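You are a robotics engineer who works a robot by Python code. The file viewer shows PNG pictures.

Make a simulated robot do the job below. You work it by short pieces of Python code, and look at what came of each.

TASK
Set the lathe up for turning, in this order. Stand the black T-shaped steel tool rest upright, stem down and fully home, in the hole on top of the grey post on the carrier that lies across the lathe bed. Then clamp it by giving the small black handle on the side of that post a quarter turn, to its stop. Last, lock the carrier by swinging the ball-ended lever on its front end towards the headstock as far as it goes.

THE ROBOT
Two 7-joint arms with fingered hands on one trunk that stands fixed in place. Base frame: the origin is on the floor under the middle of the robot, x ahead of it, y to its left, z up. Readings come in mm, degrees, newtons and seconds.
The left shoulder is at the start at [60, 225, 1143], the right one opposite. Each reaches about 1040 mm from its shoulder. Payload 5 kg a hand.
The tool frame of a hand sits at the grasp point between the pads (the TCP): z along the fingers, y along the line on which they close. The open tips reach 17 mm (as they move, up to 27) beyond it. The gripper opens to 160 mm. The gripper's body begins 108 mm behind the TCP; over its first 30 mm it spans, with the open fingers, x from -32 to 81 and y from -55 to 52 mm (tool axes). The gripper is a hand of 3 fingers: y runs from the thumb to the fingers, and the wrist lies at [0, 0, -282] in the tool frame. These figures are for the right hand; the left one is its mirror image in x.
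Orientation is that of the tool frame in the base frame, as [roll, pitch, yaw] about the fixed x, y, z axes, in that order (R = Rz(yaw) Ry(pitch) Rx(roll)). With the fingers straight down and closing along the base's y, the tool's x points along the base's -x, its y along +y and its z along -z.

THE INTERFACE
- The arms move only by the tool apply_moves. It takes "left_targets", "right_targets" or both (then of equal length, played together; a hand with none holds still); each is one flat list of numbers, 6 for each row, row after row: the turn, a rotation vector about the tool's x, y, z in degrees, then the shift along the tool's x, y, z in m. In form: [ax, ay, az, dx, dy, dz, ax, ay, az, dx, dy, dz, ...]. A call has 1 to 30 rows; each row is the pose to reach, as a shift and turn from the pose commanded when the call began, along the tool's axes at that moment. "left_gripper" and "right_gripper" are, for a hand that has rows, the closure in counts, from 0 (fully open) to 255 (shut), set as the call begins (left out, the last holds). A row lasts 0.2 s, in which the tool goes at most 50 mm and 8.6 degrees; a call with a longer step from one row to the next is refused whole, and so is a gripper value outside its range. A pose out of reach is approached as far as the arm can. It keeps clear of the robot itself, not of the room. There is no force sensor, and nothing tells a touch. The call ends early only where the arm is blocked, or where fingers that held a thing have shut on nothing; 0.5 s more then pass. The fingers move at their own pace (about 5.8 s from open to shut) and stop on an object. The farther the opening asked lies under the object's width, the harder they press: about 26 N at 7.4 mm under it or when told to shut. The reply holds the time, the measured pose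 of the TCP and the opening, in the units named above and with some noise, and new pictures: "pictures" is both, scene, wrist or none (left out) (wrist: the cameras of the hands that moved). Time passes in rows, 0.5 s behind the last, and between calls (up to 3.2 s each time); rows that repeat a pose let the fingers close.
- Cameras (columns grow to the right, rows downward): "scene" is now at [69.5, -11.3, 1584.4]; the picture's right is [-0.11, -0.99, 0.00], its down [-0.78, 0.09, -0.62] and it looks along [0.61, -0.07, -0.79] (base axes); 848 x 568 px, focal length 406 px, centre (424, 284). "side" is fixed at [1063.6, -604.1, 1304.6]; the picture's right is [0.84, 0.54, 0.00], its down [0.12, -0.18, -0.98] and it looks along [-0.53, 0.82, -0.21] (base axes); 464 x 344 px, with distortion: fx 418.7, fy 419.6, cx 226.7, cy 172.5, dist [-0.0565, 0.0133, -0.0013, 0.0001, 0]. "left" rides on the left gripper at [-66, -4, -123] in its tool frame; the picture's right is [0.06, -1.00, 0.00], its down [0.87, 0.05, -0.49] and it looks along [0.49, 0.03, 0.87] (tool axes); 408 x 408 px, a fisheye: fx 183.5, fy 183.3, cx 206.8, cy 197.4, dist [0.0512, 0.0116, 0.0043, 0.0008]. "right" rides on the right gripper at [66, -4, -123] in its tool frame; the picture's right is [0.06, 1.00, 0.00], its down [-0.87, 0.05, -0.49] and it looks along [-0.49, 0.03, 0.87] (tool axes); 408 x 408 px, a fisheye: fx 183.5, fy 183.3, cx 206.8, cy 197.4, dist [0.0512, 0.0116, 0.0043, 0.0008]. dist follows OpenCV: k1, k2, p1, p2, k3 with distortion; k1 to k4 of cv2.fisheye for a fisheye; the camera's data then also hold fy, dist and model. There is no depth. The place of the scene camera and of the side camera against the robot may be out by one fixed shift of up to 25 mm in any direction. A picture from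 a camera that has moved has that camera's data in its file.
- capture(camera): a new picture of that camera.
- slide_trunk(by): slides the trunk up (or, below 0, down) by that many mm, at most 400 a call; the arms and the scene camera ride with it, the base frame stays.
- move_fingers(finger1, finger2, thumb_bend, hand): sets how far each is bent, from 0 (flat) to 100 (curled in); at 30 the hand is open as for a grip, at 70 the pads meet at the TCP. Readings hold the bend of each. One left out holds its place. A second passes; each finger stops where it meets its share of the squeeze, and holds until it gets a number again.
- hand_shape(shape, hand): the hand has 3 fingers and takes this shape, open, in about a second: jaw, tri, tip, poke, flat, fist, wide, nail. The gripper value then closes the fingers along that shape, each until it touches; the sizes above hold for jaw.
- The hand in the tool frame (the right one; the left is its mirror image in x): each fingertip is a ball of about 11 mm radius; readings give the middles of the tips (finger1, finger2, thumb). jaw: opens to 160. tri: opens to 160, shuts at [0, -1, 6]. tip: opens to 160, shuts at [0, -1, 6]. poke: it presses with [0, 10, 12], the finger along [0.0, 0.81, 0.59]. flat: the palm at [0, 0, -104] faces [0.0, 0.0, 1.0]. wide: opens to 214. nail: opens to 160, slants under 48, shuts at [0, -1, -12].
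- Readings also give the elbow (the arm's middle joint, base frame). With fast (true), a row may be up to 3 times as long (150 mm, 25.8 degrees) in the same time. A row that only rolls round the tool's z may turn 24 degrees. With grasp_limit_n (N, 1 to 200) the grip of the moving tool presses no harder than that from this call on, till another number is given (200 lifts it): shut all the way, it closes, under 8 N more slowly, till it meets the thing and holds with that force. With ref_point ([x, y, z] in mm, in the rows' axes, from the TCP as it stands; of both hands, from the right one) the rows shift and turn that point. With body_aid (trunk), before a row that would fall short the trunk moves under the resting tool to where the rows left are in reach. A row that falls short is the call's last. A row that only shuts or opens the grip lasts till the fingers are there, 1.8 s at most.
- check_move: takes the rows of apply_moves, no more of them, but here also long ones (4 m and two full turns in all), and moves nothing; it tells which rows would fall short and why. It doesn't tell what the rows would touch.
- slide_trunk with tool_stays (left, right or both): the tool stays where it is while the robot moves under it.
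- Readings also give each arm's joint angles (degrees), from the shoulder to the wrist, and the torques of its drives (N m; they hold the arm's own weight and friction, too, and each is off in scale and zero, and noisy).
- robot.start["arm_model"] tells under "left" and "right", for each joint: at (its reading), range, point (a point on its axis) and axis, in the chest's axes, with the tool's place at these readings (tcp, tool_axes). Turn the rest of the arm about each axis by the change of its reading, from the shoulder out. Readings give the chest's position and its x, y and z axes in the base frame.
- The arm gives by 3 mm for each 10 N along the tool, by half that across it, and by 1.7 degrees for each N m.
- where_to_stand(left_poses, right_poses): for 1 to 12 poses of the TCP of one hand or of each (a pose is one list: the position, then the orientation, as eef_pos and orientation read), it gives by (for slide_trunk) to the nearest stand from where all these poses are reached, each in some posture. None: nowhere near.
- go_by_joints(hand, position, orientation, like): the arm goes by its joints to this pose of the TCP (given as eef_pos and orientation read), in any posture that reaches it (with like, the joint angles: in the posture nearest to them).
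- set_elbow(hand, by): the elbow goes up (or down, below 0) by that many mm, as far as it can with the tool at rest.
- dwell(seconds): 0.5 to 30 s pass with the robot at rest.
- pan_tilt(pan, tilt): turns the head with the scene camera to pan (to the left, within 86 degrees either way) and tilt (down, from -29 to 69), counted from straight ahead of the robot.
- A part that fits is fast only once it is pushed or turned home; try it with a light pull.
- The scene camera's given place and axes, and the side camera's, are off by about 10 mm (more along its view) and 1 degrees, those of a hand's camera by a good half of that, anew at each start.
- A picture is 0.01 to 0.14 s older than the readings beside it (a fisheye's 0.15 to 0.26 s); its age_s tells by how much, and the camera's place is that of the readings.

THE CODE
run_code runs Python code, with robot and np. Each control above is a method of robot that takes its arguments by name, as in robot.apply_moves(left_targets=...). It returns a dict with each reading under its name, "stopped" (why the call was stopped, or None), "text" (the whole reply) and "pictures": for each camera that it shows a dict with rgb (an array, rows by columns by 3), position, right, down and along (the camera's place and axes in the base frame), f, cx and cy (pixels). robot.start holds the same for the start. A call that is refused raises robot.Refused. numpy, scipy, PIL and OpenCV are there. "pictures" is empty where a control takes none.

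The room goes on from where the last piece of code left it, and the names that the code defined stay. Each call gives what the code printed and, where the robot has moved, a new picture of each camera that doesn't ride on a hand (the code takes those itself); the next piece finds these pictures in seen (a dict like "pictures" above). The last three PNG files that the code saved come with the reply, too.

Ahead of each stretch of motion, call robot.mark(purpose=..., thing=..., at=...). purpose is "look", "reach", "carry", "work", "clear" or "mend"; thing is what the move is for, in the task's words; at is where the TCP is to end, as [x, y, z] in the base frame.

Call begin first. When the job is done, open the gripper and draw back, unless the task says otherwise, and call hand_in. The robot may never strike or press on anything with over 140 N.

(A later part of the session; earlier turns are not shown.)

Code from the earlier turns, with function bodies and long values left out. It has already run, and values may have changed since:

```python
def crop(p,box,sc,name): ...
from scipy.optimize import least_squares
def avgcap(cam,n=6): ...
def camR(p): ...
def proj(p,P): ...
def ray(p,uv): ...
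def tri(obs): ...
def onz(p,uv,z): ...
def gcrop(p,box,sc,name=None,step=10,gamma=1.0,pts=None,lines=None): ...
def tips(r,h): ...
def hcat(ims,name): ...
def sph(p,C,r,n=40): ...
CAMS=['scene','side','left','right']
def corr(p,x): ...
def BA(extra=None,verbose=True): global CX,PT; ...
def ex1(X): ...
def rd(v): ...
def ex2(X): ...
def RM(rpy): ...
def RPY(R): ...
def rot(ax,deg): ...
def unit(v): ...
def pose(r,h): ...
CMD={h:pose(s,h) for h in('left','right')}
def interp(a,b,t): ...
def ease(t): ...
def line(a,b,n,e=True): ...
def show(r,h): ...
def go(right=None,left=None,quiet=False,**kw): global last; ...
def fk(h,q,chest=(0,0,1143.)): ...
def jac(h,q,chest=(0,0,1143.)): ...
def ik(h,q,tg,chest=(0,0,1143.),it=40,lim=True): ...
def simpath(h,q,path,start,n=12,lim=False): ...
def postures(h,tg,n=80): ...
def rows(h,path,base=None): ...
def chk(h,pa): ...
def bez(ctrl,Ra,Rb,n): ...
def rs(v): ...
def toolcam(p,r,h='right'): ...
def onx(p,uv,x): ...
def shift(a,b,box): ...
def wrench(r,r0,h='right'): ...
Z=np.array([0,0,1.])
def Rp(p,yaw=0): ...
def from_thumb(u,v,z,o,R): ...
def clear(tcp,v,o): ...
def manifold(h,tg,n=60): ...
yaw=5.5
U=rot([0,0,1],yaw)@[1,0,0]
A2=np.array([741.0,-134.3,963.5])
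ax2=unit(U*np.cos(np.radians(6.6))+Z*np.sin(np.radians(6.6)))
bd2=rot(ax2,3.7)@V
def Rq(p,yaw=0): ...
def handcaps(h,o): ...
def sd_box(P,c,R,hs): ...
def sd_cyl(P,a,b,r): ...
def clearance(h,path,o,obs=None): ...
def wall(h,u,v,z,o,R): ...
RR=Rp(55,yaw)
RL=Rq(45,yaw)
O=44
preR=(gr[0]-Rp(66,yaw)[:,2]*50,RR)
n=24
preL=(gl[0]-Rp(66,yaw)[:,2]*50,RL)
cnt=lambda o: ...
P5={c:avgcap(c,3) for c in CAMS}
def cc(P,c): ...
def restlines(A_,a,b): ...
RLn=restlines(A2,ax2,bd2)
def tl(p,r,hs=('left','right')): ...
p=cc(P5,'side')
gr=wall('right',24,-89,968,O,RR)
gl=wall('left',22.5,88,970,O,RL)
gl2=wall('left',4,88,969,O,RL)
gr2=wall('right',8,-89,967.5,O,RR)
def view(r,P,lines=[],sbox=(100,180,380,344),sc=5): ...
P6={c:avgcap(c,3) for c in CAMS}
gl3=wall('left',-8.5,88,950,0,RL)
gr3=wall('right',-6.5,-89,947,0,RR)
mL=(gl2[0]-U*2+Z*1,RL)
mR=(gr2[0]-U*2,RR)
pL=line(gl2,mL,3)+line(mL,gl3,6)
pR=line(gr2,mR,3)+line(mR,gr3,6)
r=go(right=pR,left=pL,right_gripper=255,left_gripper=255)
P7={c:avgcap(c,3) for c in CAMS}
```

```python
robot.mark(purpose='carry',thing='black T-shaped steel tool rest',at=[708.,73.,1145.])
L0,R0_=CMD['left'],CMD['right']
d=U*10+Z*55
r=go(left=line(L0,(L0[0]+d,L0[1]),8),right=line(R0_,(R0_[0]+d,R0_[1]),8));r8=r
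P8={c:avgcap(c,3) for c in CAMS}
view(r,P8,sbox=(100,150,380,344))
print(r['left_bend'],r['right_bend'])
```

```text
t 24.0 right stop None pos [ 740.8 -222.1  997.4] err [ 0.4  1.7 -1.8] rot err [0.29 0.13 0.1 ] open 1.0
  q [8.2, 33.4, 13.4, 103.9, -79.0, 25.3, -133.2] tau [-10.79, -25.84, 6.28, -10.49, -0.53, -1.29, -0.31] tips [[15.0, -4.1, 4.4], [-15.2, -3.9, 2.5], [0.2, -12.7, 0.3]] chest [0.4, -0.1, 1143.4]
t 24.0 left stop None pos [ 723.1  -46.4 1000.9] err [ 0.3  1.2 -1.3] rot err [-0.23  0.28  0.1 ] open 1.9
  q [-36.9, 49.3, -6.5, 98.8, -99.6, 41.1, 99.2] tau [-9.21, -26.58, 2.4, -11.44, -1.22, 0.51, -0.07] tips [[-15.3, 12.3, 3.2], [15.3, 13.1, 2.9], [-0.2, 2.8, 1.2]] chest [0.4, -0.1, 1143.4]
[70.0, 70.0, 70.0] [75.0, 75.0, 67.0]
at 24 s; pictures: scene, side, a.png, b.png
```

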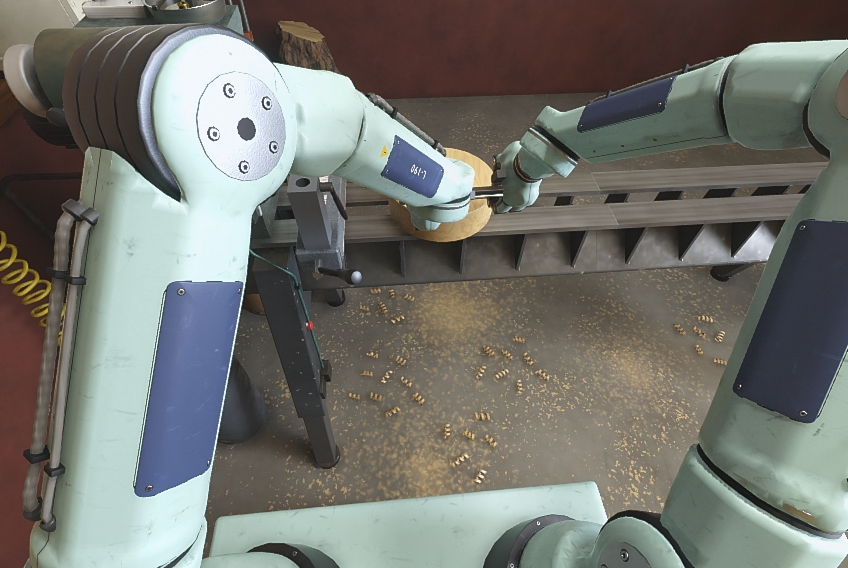

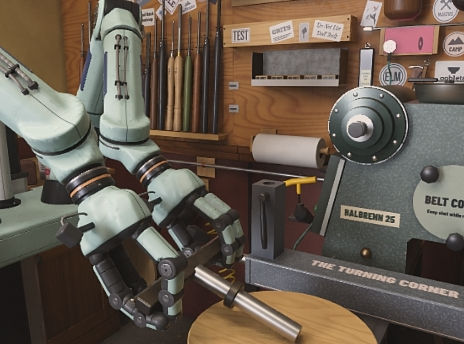

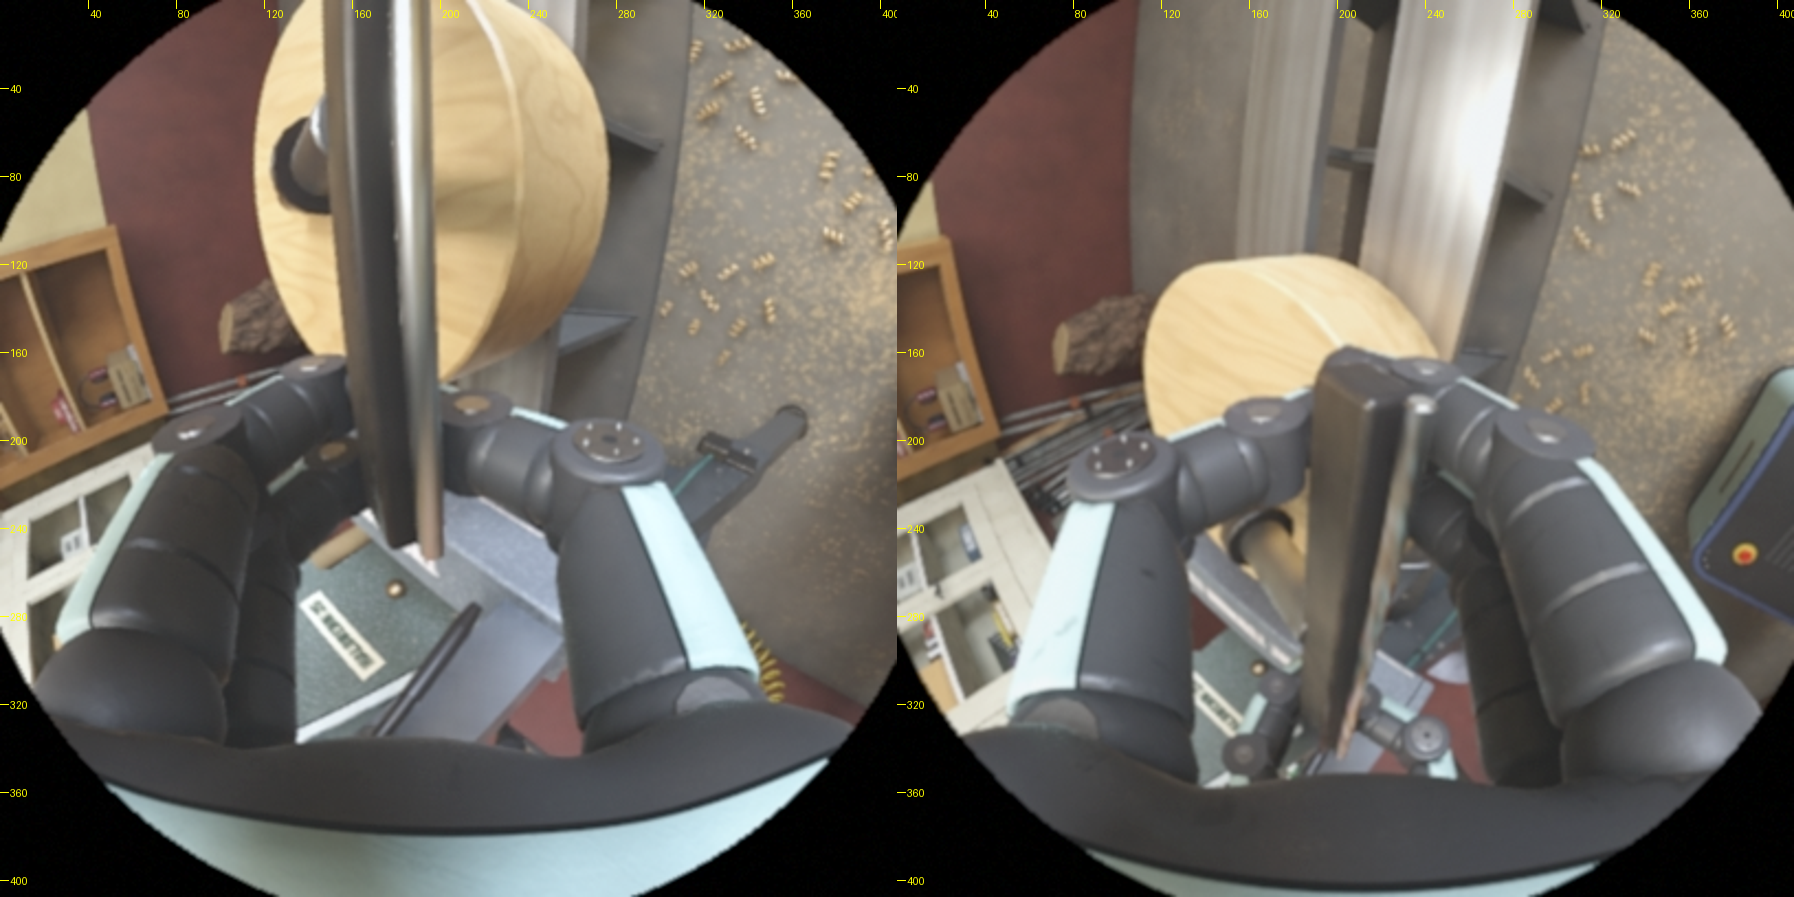

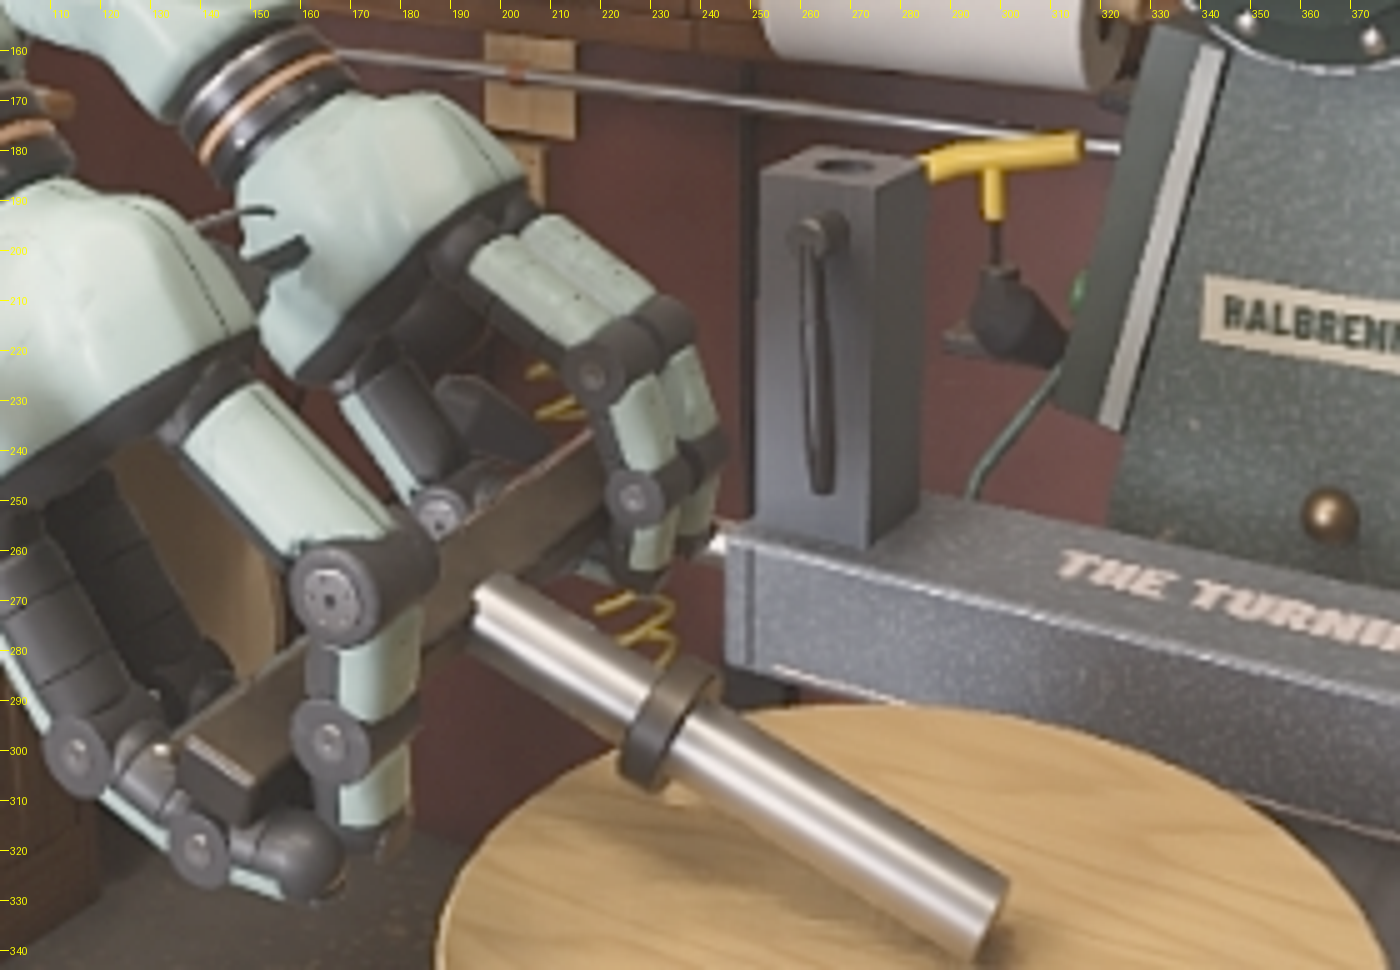

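```python
L0,R0_=CMD['left'],CMD['right']
d=U*22+Z*92
r=go(left=line(L0,(L0[0]+d,L0[1]),12),right=line(R0_,(R0_[0]+d,R0_[1]),12));r9=r
P9={c:avgcap(c,3) for c in CAMS}
view(r,P9,sbox=(100,120,380,344))
print(r['left_bend'],r['right_bend'])
```

```text
t 26.9 right stop None pos [ 764.  -221.3 1090.2] err [ 1.7  0.4 -1. ] rot err [0.09 0.11 0.1 ] open 0.8
  q [10.7, 30.4, 22.4, 94.4, -65.6, 39.2, -155.2] tau [-10.44, -26.78, 7.12, -11.77, -0.58, -1.54, -0.33] tips [[15.3, -4.5, 3.4], [-15.2, -3.9, 2.5], [0.2, -12.7, 0.3]] chest [0.5, -0.1, 1143.4]
t 26.9 left stop None pos [ 744.8  -45.3 1092.4] err [ 0.1  0.2 -1.8] rot err [-0.32  0.17  0.1 ] open 1.8
  q [-35.6, 43.7, -3.1, 91.2, -86.1, 46.6, 77.3] tau [-9.76, -26.54, 2.99, -12.3, -1.58, -0.48, -0.02] tips [[-15.3, 12.3, 3.2], [15.3, 13.1, 2.9], [-0.1, 4.1, 1.1]] chest [0.5, -0.1, 1143.4]
[70.0, 70.0, 70.0] [75.0, 75.0, 67.0]
at 27 s; pictures: scene, side, a.png, b.png
```

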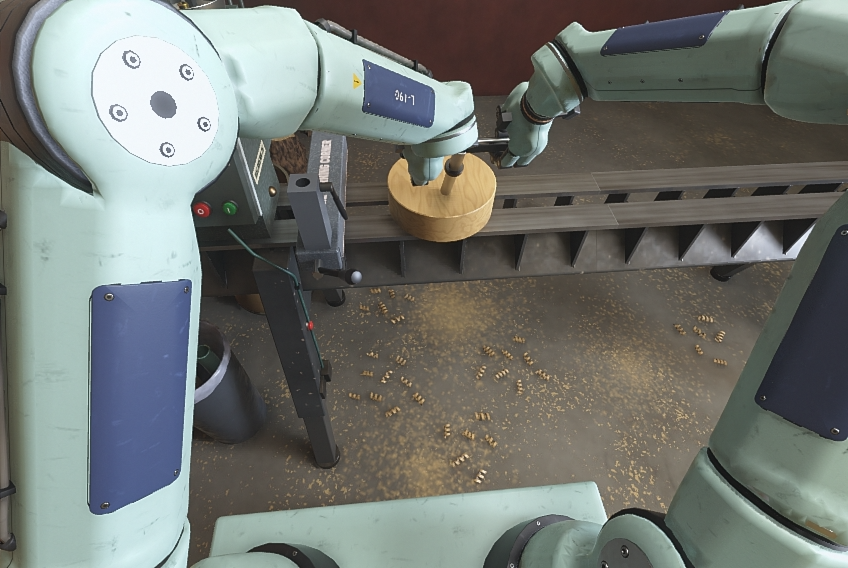

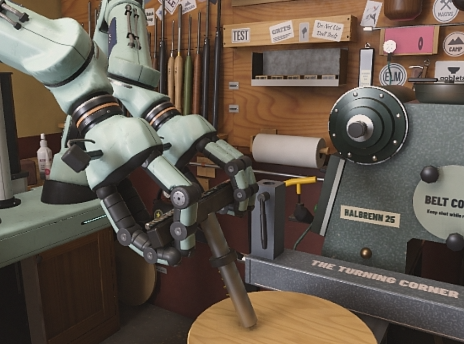

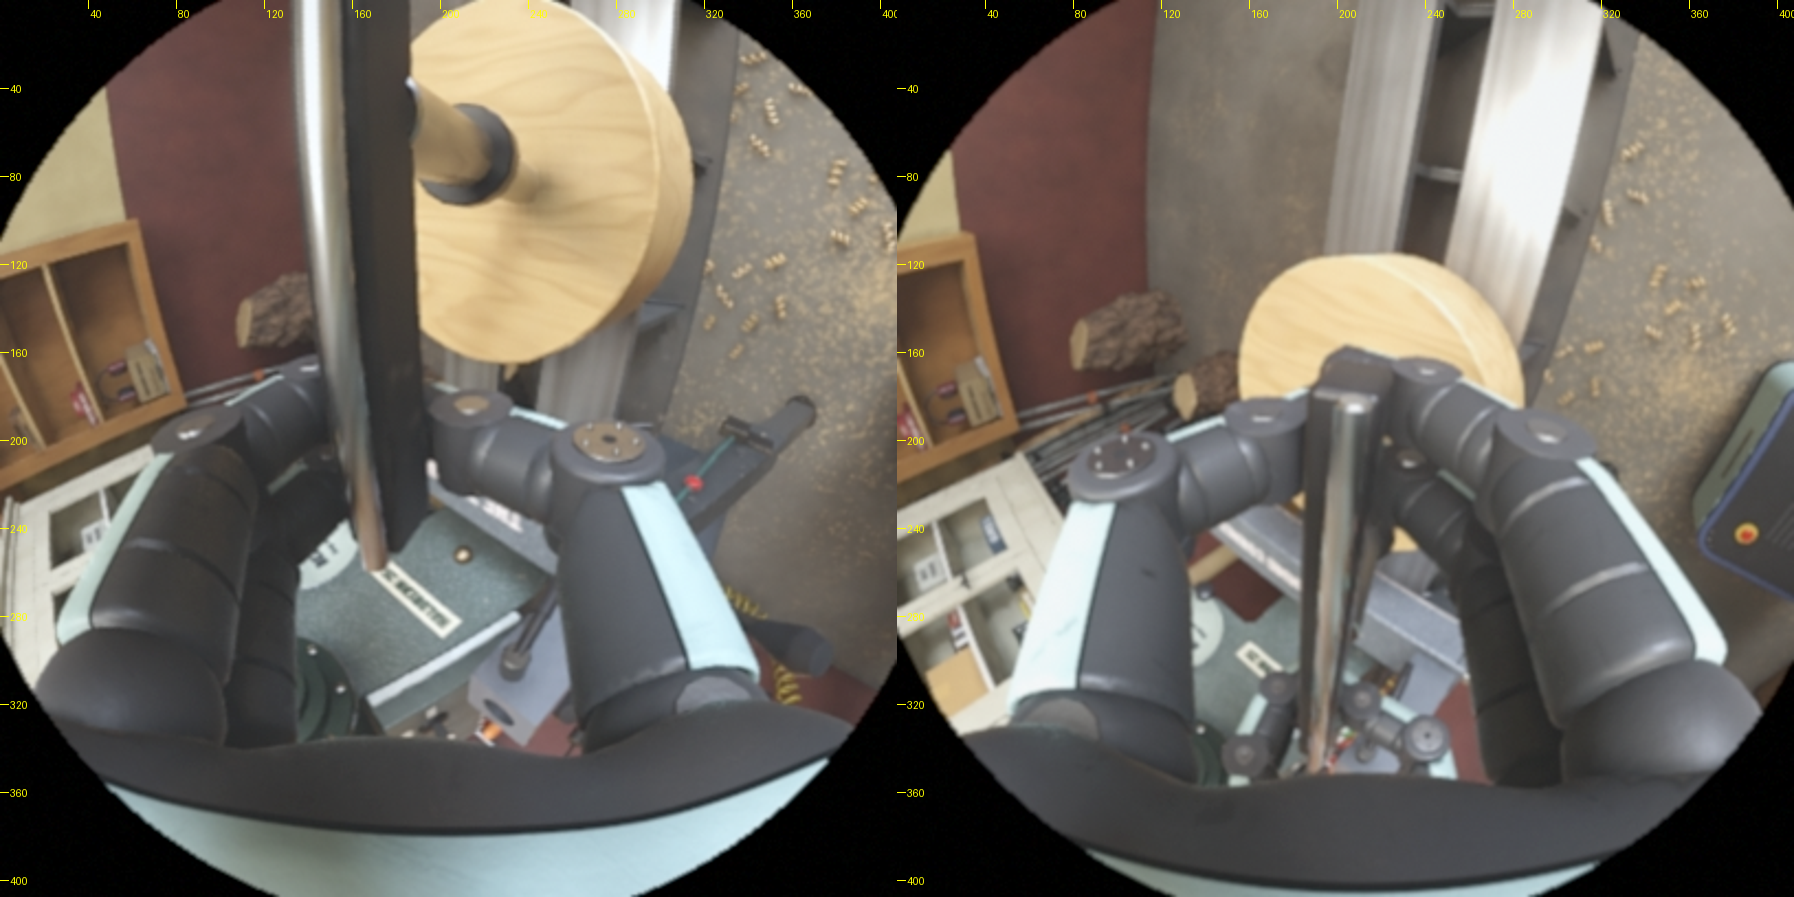

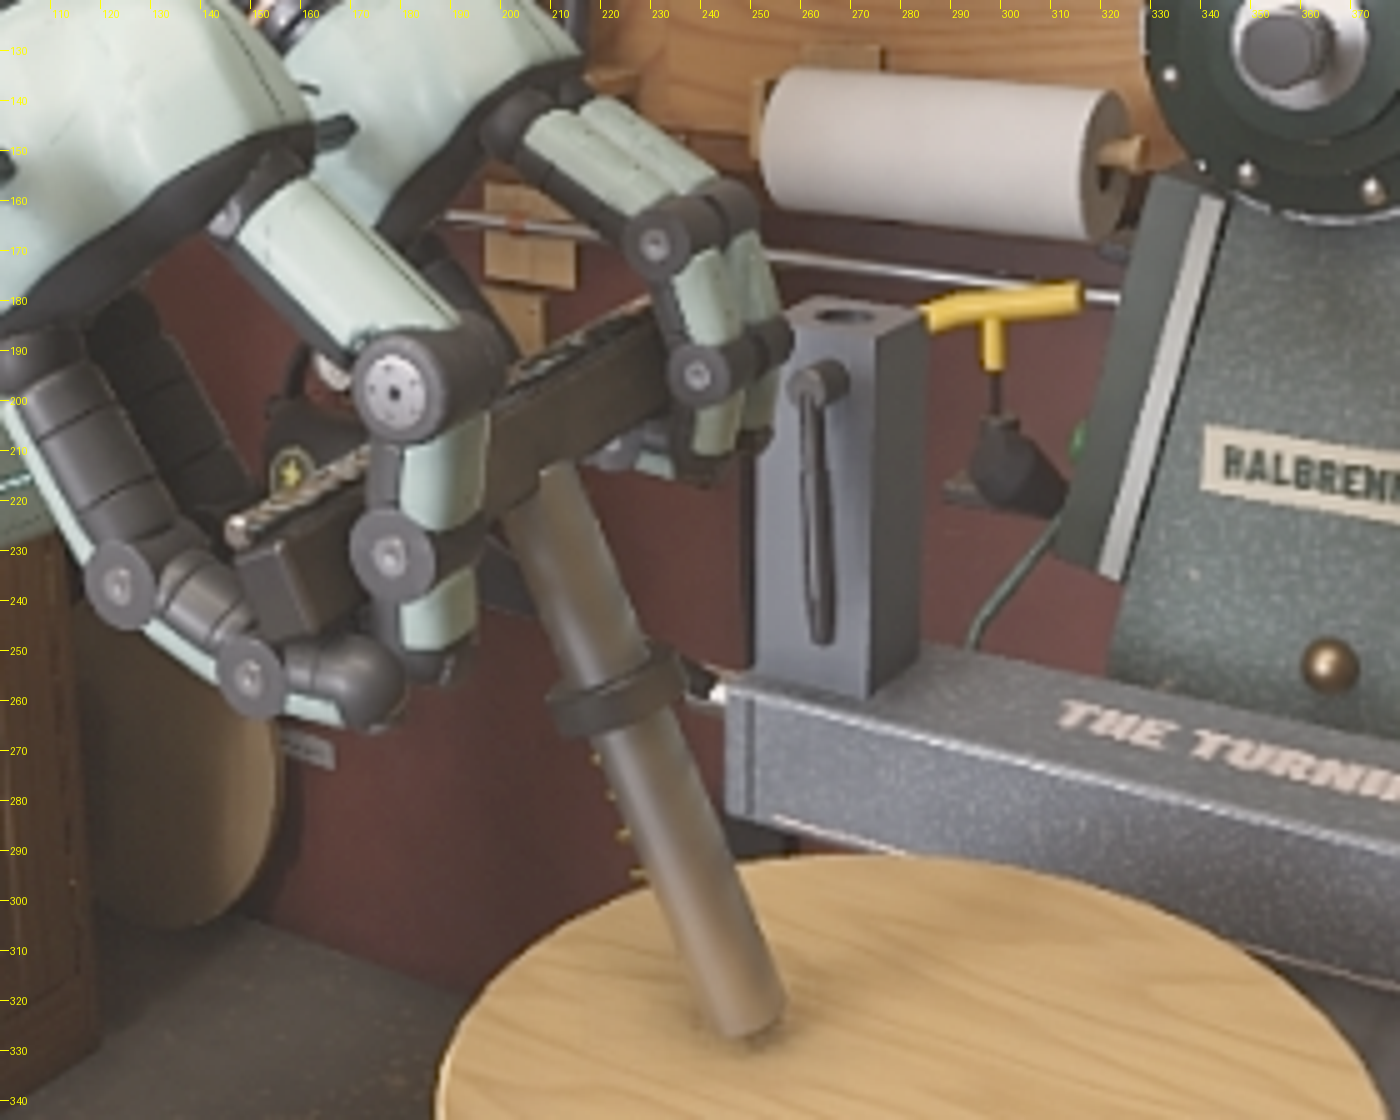

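```python
from scipy.ndimage import map_coordinates, gaussian_filter
# rest frame: origin at the stem's end, z up the stem, y along the bar
LC0,LC1,LB0,LB1,RS,RC=97.,107.,165.2,187.,12.7,20.
def restsil(p,E_,R,parts=('low','end','collar','up')):
    c=(p['position']-E_)@R;ph=np.arctan2(c[1],c[0]);d=np.hypot(c[0],c[1]);L=[]
    def gen(rr,z0,z1,n):
        a=np.arccos(rr/d)
        for sg in(1,-1): L.append(np.c_[np.full(n,rr*np.cos(ph+sg*a)),np.full(n,rr*np.sin(ph+sg*a)),np.linspace(z0,z1,n)])
    def arc(rr,z,a,n):
        t=ph+np.linspace(-a,a,n);L.append(np.c_[rr*np.cos(t),rr*np.sin(t),np.full(n,z)])
    sl=max(0,(c[2]-LC0)/d)*17
    if 'low' in parts: gen(RS,4,max(10,LC0-sl-4),14)
    if 'end' in parts: arc(RS,0,1.2,12)
    if 'collar' in parts: arc(RC,LC0,1.4,14);gen(RC,LC0+1,LC1-1,3)
    if 'up' in parts: gen(RS,LC1+sl+4,LB0-8,7)
    return [l@R.T+E_ for l in L]
def barlines(E_,R):
    L=[]
    for k in(-8,8):
        cs=[np.array(a) for a in[(k,-113.5,LB0),(k,113.5,LB0),(k,113.5,LB1),(k,-113.5,LB1),(k,-113.5,LB0)]]
        L.append(np.vstack([np.linspace(cs[i],cs[i+1],14) for i in range(4)])@R.T+E_)
    return L
def edgefit(model,x0,pics,widths=(4,3,2,1.5,1.5),prior=None,thr=4):
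    x=np.array(x0,float);ims=[gaussian_filter((p['rgb']/255.)**.7*255,(.5,.5,0)) for p in pics]
    for w in widths:
        M=[]
        for i,p in enumerate(pics):
            q=[proj(p,l) for l in model(x,i)]
            if not q: M.append(None);continue
            nn=np.vstack([np.gradient(a,axis=0) for a in q]);q=np.vstack(q)
            nn=np.c_[-nn[:,1],nn[:,0]];nn/=np.linalg.norm(nn,axis=1)[:,None]
            t=np.arange(-w-.5,w+.51,.1);S=q[:,None]+nn[:,None]*t[None,:,None]-.5
            I=np.stack([map_coordinates(ims[i][...,k],[S[...,1],S[...,0]],order=3,mode='nearest') for k in range(3)],-1)
            g=np.linalg.norm(I[:,10:]-I[:,:-10],axis=-1);tt=t[5:-5];j=(g*np.exp(-.5*(tt/(1.5*w))**2)).argmax(1)
            gm=g[np.arange(len(j)),j];ok=(gm>thr)&(j>0)&(j<len(tt)-1)
            M.append((q+nn*tt[j][:,None],nn,ok*np.sqrt(np.minimum(gm,25)/25)))
        def res(v):
            o=[((np.vstack([proj(p,l) for l in model(v,i)])-M[i][0])*M[i][1]).sum(1)*M[i][2] for i,p in enumerate(pics) if M[i] is not None]
            if prior: o.append(prior(v))
            return np.concatenate(o)
        o=least_squares(res,x,loss='soft_l1',f_scale=.4);x=o.x
    return x,np.sqrt(np.mean(o.fun**2))
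def Rrest(x,yw): return rot([0,1,0],x[4])@rot([1,0,0],x[3])@rot([0,0,1],yw)
def fitrest(P,x0,yw,cams=('side','scene'),parts=None,widths=(4,3,2,1.5,1.5),name='a.png',extra=[]):
    pics=[cc(P,c) for c in cams]
    parts=parts or [('low','end','collar','up')]*len(cams)
    m=lambda v,i:restsil(pics[i],v[:3],Rrest(v,yw),parts[i])
    x,e=edgefit(m,x0,pics,widths) if widths else (np.array(x0,float),0)
    print('end',x[:3].round(1),'roll,pitch',x[3:].round(1),'rms',round(e,2))
    ims=[]
    for i,p in enumerate(pics):
        q=proj(p,[x[:3]-Rrest(x,yw)[:,2]*35,x[:3]+Rrest(x,yw)[:,2]*165]);lo=q.min(0).astype(int)-25;hi=q.max(0).astype(int)+25
        ims.append(gcrop(p,(lo[0],lo[1],hi[0],hi[1]),min(9,900/(hi[1]-lo[1]),800/(hi[0]-lo[0])),gamma=.65,lines=m(x,i)+barlines(x[:3],Rrest(x,yw))+extra))
    hcat(ims,name);return x
E0,_=tri([(cc(P9,'side'),(249,323)),(cc(P9,'scene'),(446,191))]);C0,_=tri([(cc(P9,'side'),(223.5,258)),(cc(P9,'scene'),(453.5,168.5))])
d=unit(C0-E0);print(E0,C0,d)
x9=fitrest(P9,[*E0,-np.degrees(np.arcsin(d[1])),np.degrees(np.arctan2(d[0],d[2]))],3)
```

```text
[ 812.9 -123.9  956.7] [ 772.7 -128.9 1049.1] [-0.39845361 -0.04955891  0.91584859]
end [ 813.7 -123.1  956.8] roll,pitch [  4.2 -22.7] rms 0.38
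at 27 s; pictures: a.png
```

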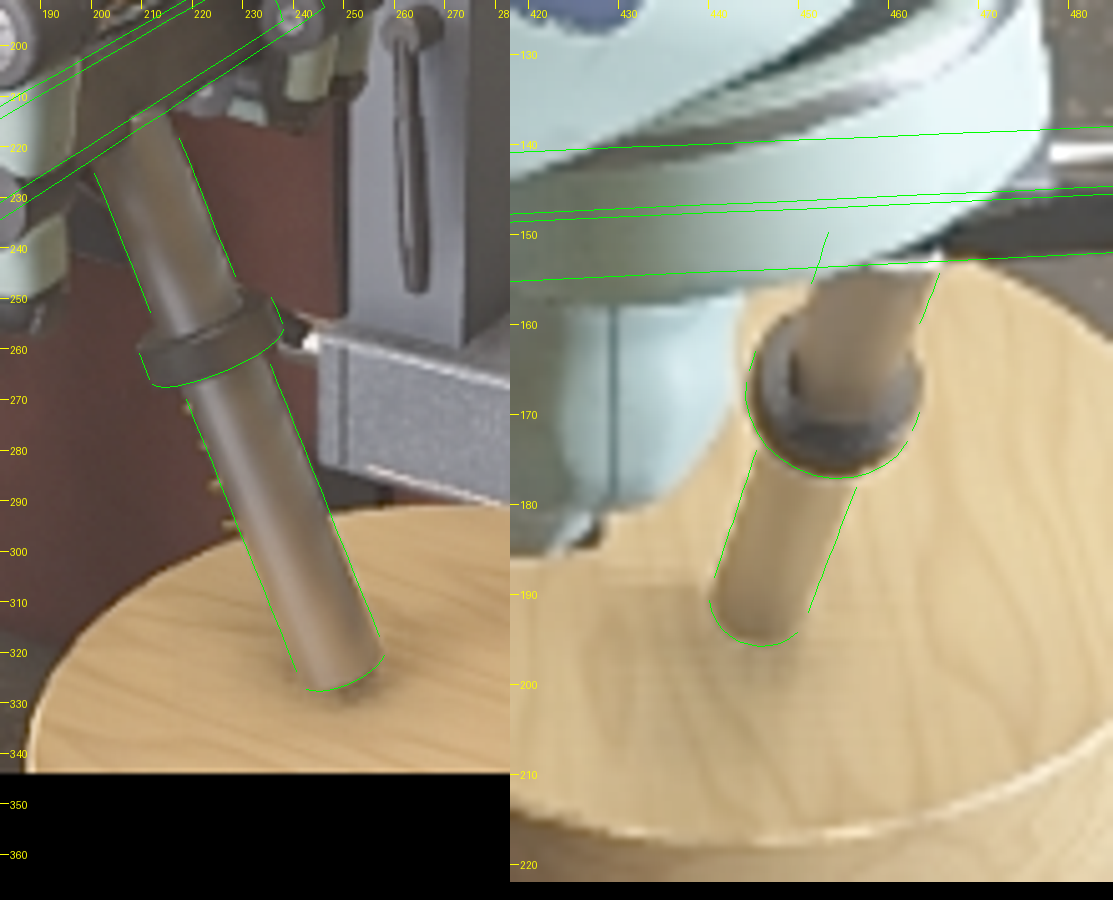

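```python
def refs(x,yw,r):
    R=Rrest(x,yw);B=x[:3]+R[:,2]*(LB0+5);o={}
    for h in('left','right'):
        t,Rh=CMD[h];v=((t-B)@Rh[:,0])/(R[:,1]@Rh[:,0]);o[h]=(v,Rh.T@(B+v*R[:,1]-t))
    return o
RF=refs(x9,5,r9);print(RF)
def hands(E_,R,pl_,pr_,yw):
    B=E_+R[:,2]*(LB0+5);o={}
    for h,Rh in(('left',Rq(pl_,yw)),('right',Rp(pr_,yw))):
        v,f=RF[h];o[h]=(B+v*R[:,1]-Rh@f,Rh)
    return o
R9=Rrest(x9,5);seq=[]
for i in range(1,11):
    t=ease(i/10);R=interp((Z,R9),(Z,rot(Z,2.5)),t)[1]
    tilt=np.arccos(R[2,2]);E_=x9[:3]+[1.5*t,0,0];E_[2]=951.8+12.7*np.sin(tilt)-1.0*t
    seq.append(hands(E_,R,45+19*t,55+11*t,5.5-2.5*t))
pL=[q['left'] for q in seq];pR=[q['right'] for q in seq]
simpath('left',r9['left_joint angles'],pL[4::5],CMD['left'],4);simpath('right',r9['right_joint angles'],pR[4::5],CMD['right'],4)
fin=[hands(np.array(e,float),np.eye(3),64,66,.5) for e in([760,-100,1050],[700,30,1115],[699.3,162,1110],[699.3,162,985])]
print(robot.check_move(left_targets=rows('left',pL+[q['left'] for q in fin]),right_targets=rows('right',pR+[q['right'] for q in fin]))['text'])
```

```text
{'left': (np.float64(90.06162652869405), array([-2.89688780e-15,  1.12619201e+01, -2.02342613e+01])), 'right': (np.float64(-87.05677170171995), array([ 1.05646709e-14, -7.19478773e+00, -1.83787723e+01]))}
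code30:16: RuntimeWarning: invalid value encountered in arccos
  tilt=np.arccos(R[2,2]);E_=x9[:3]+[1.5*t,0,0];E_[2]=951.8+12.7*np.sin(tilt)-1.0*t
[ 777.  -39. 1099.] [-28.  48.   4.  75. -70.  56.  49.] 0.0 elbow [ 345.  163. 1422.] wrist [ 614.  -51. 1329.]
numpy/linalg/_linalg.py:2431: RuntimeWarning: invalid value encountered in det
  r = _umath_linalg.det(a, signature=signature)
Traceback (most recent call last):
  File "code30", line 19, in <module>
    simpath('left',r9['left_joint angles'],pL[4::5],CMD['left'],4);simpath('right',r9['right_joint angles'],pR[4::5],CMD['right'],4)
    ~~~~~~~^^^^^^^^^^^^^^^^^^^^^^^^^^^^^^^^^^^^^^^^^^^^^^^^^^^^^^^
  File "code9", line 28, in simpath
    for tg in line(a,b,n,False): q,e=ik(h,q,tg,lim=lim)
                                     ~~^^^^^^^^^^^^^^^^
  File "code9", line 18, in ik
    p,R,_,_=fk(h,q,chest);e=np.r_[(tg[0]-p)/1000,Ro.from_matrix(tg[1]@R.T).as_rotvec()]
                                                 ~~~~~~~~~~~~~~^^^^^^^^^^^
numpy.linalg.LinAlgError: SVD did not converge
at 27 s; pictures: none, as the robot has not moved
```

```python
seq=[]
for i in range(1,11):
    t=ease(i/10);R=interp((Z,R9),(Z,rot(Z,2.5)),t)[1]
    tilt=np.arccos(min(1,R[2,2]));E_=x9[:3]+[1.5*t,0,0];E_[2]=951.8+12.7*np.sin(tilt)-1.0*t
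    seq.append(hands(E_,R,45+19*t,55+11*t,5.5-2.5*t))
pL=[q['left'] for q in seq];pR=[q['right'] for q in seq]
fin=[hands(np.array(e,float),np.eye(3),64,66,.5) for e in([760,-100,1050],[700,30,1115],[699.3,162,1110],[699.3,162,985])]
simpath('left',r9['left_joint angles'],pL[4::5]+[q['left'] for q in fin],CMD['left'],4);simpath('right',r9['right_joint angles'],pR[4::5]+[q['right'] for q in fin],CMD['right'],4)
print(robot.check_move(left_targets=rows('left',pL+[q['left'] for q in fin]),right_targets=rows('right',pR+[q['right'] for q in fin]))['text'])
```

```text
[ 777.  -39. 1099.] [-28.  48.   4.  75. -70.  56.  49.] 0.0 elbow [ 345.  163. 1422.] wrist [ 614.  -51. 1329.]
[ 810.  -33. 1098.] [-24.  57.   8.  53. -63.  72.  23.] 0.0 elbow [ 386.  149. 1369.] wrist [ 687.  -40. 1351.]
[ 759.  -10. 1197.] [-25.  45.   9.  60. -62.  79.  18.] 0.0 elbow [ 339.  184. 1432.] wrist [ 635.  -11. 1450.]
[ 699.  120. 1262.] [-17.  26.  10.  76. -58.  78.  11.] 0.0 elbow [ 259.  279. 1490.] wrist [ 575.  119. 1515.]
[ 698.  252. 1257.] [ -4.  19.  10.  79. -51.  73.  -2.] 0.0 elbow [ 229.  333. 1493.] wrist [ 574.  251. 1510.]
[ 698.  252. 1132.] [ -0.  22.   8.  95. -50.  52.  12.] 0.0 elbow [ 245.  342. 1482.] wrist [ 574.  251. 1385.]
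[ 790. -216. 1099.] [   8.   36.   23.   81.  -63.   53. -167.] 0.0 elbow [ 327. -349. 1419.] wrist [ 652. -226. 1344.]
[ 820. -210. 1101.] [   4.   44.   22.   64.  -62.   68. -178.] 0.0 elbow [ 367. -321. 1386.] wrist [ 705. -216. 1359.]
[ 761. -187. 1200.] [  -1.   34.   22.   69.  -63.   77. -176.] 0.0 elbow [ 315. -315. 1443.] wrist [ 646. -188. 1458.]
[ 701.  -57. 1265.] [ -16.   33.   22.   68.  -68.   88. -167.] 0.0 elbow [ 296. -256. 1469.] wrist [ 586.  -58. 1523.]
[ 700.   75. 1260.] [ -29.   46.   20.   53.  -74.   96. -165.] 0.0 elbow [ 327. -157. 1438.] wrist [ 586.   74. 1518.]
[ 700.   75. 1135.] [ -23.   46.   22.   73.  -73.   76. -145.] 0.0 elbow [ 345. -186. 1426.] wrist [ 586.   74. 1393.]
every row is in reach
left fingertips at the last pose, as now bent (base frame): [[712.0, 237.0, 1134.0], [711.0, 267.0, 1134.0], [702.0, 252.0, 1132.0]]
right fingertips at the last pose, as now bent (base frame): [[705.0, 61.0, 1133.0], [705.0, 91.0, 1133.0], [713.0, 76.0, 1139.0]]
at 27 s; pictures: scene, side
```

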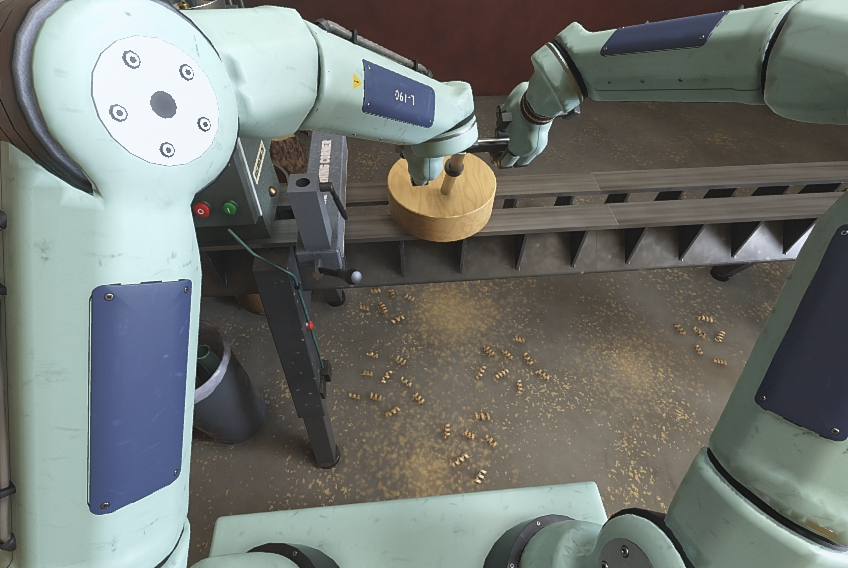

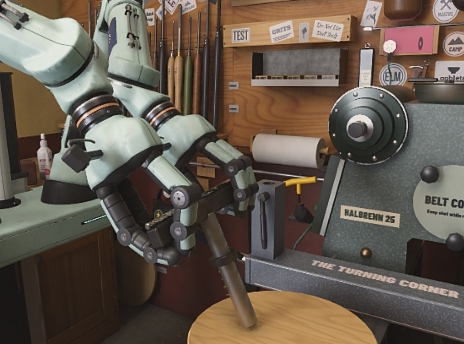

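```python
seq=[]
for i in range(1,11):
    t=ease(i/10);R=interp((Z,R9),(Z,np.eye(3)),t)[1]
    tilt=np.arccos(min(1,R[2,2]));E_=x9[:3]+[0.5*t,0,0];E_[2]=951.8+12.7*np.sin(tilt)-1.0*t
    seq.append(hands(E_,R,45+19*t,55+10*t,5.5-6.5*t))
for p,_ in bez([E_,E_+[0,0,20],E_+[-15,3,45]],np.eye(3),np.eye(3),7): seq.append(hands(p,np.eye(3),64,65,-1))
Ecmd=p
r=go(left=[q['left'] for q in seq],right=[q['right'] for q in seq]);r10=r
P10={c:avgcap(c,3) for c in CAMS}
view(r,P10,sbox=(100,80,380,344))
print(Ecmd)
x10=fitrest(P10,[*Ecmd,0,0],0,name='c.png',widths=(7,5,3,2,1.5,1.5))
```

```text
t 30.7 right stop None pos [ 801.2 -205.5 1144.8] err [ 0.7  1.6 -1.5] rot err [-0.  -0.1 -0.1] open 0.8
  q [2.6, 39.9, 23.0, 67.1, -65.1, 70.9, -172.2] tau [-12.99, -30.08, 6.39, -12.42, -0.5, -1.4, -0.36] tips [[15.3, -4.5, 3.4], [-15.2, -3.9, 2.5], [0.2, -12.7, 0.3]] chest [0.6, 0.1, 1143.6]
t 30.7 left stop None pos [ 800.4  -28.6 1140.5] err [ 2.4  1.4 -2.4] rot err [ 0.  0. -0.] open 1.4
  q [-23.7, 53.1, 9.2, 53.5, -61.4, 74.9, 16.8] tau [-11.43, -30.48, 4.79, -12.94, -0.78, -1.34, -0.11] tips [[-15.3, 12.3, 3.2], [15.3, 13.1, 2.9], [-0.1, 4.1, 1.1]] chest [0.6, 0.1, 1143.6]
[ 799.21721471 -120.06192383  995.8       ]
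end [ 784.6 -118.3  994.6] roll,pitch [0.6 5. ] rms 0.44
at 31 s; pictures: scene, side, a.png, b.png, c.png
```

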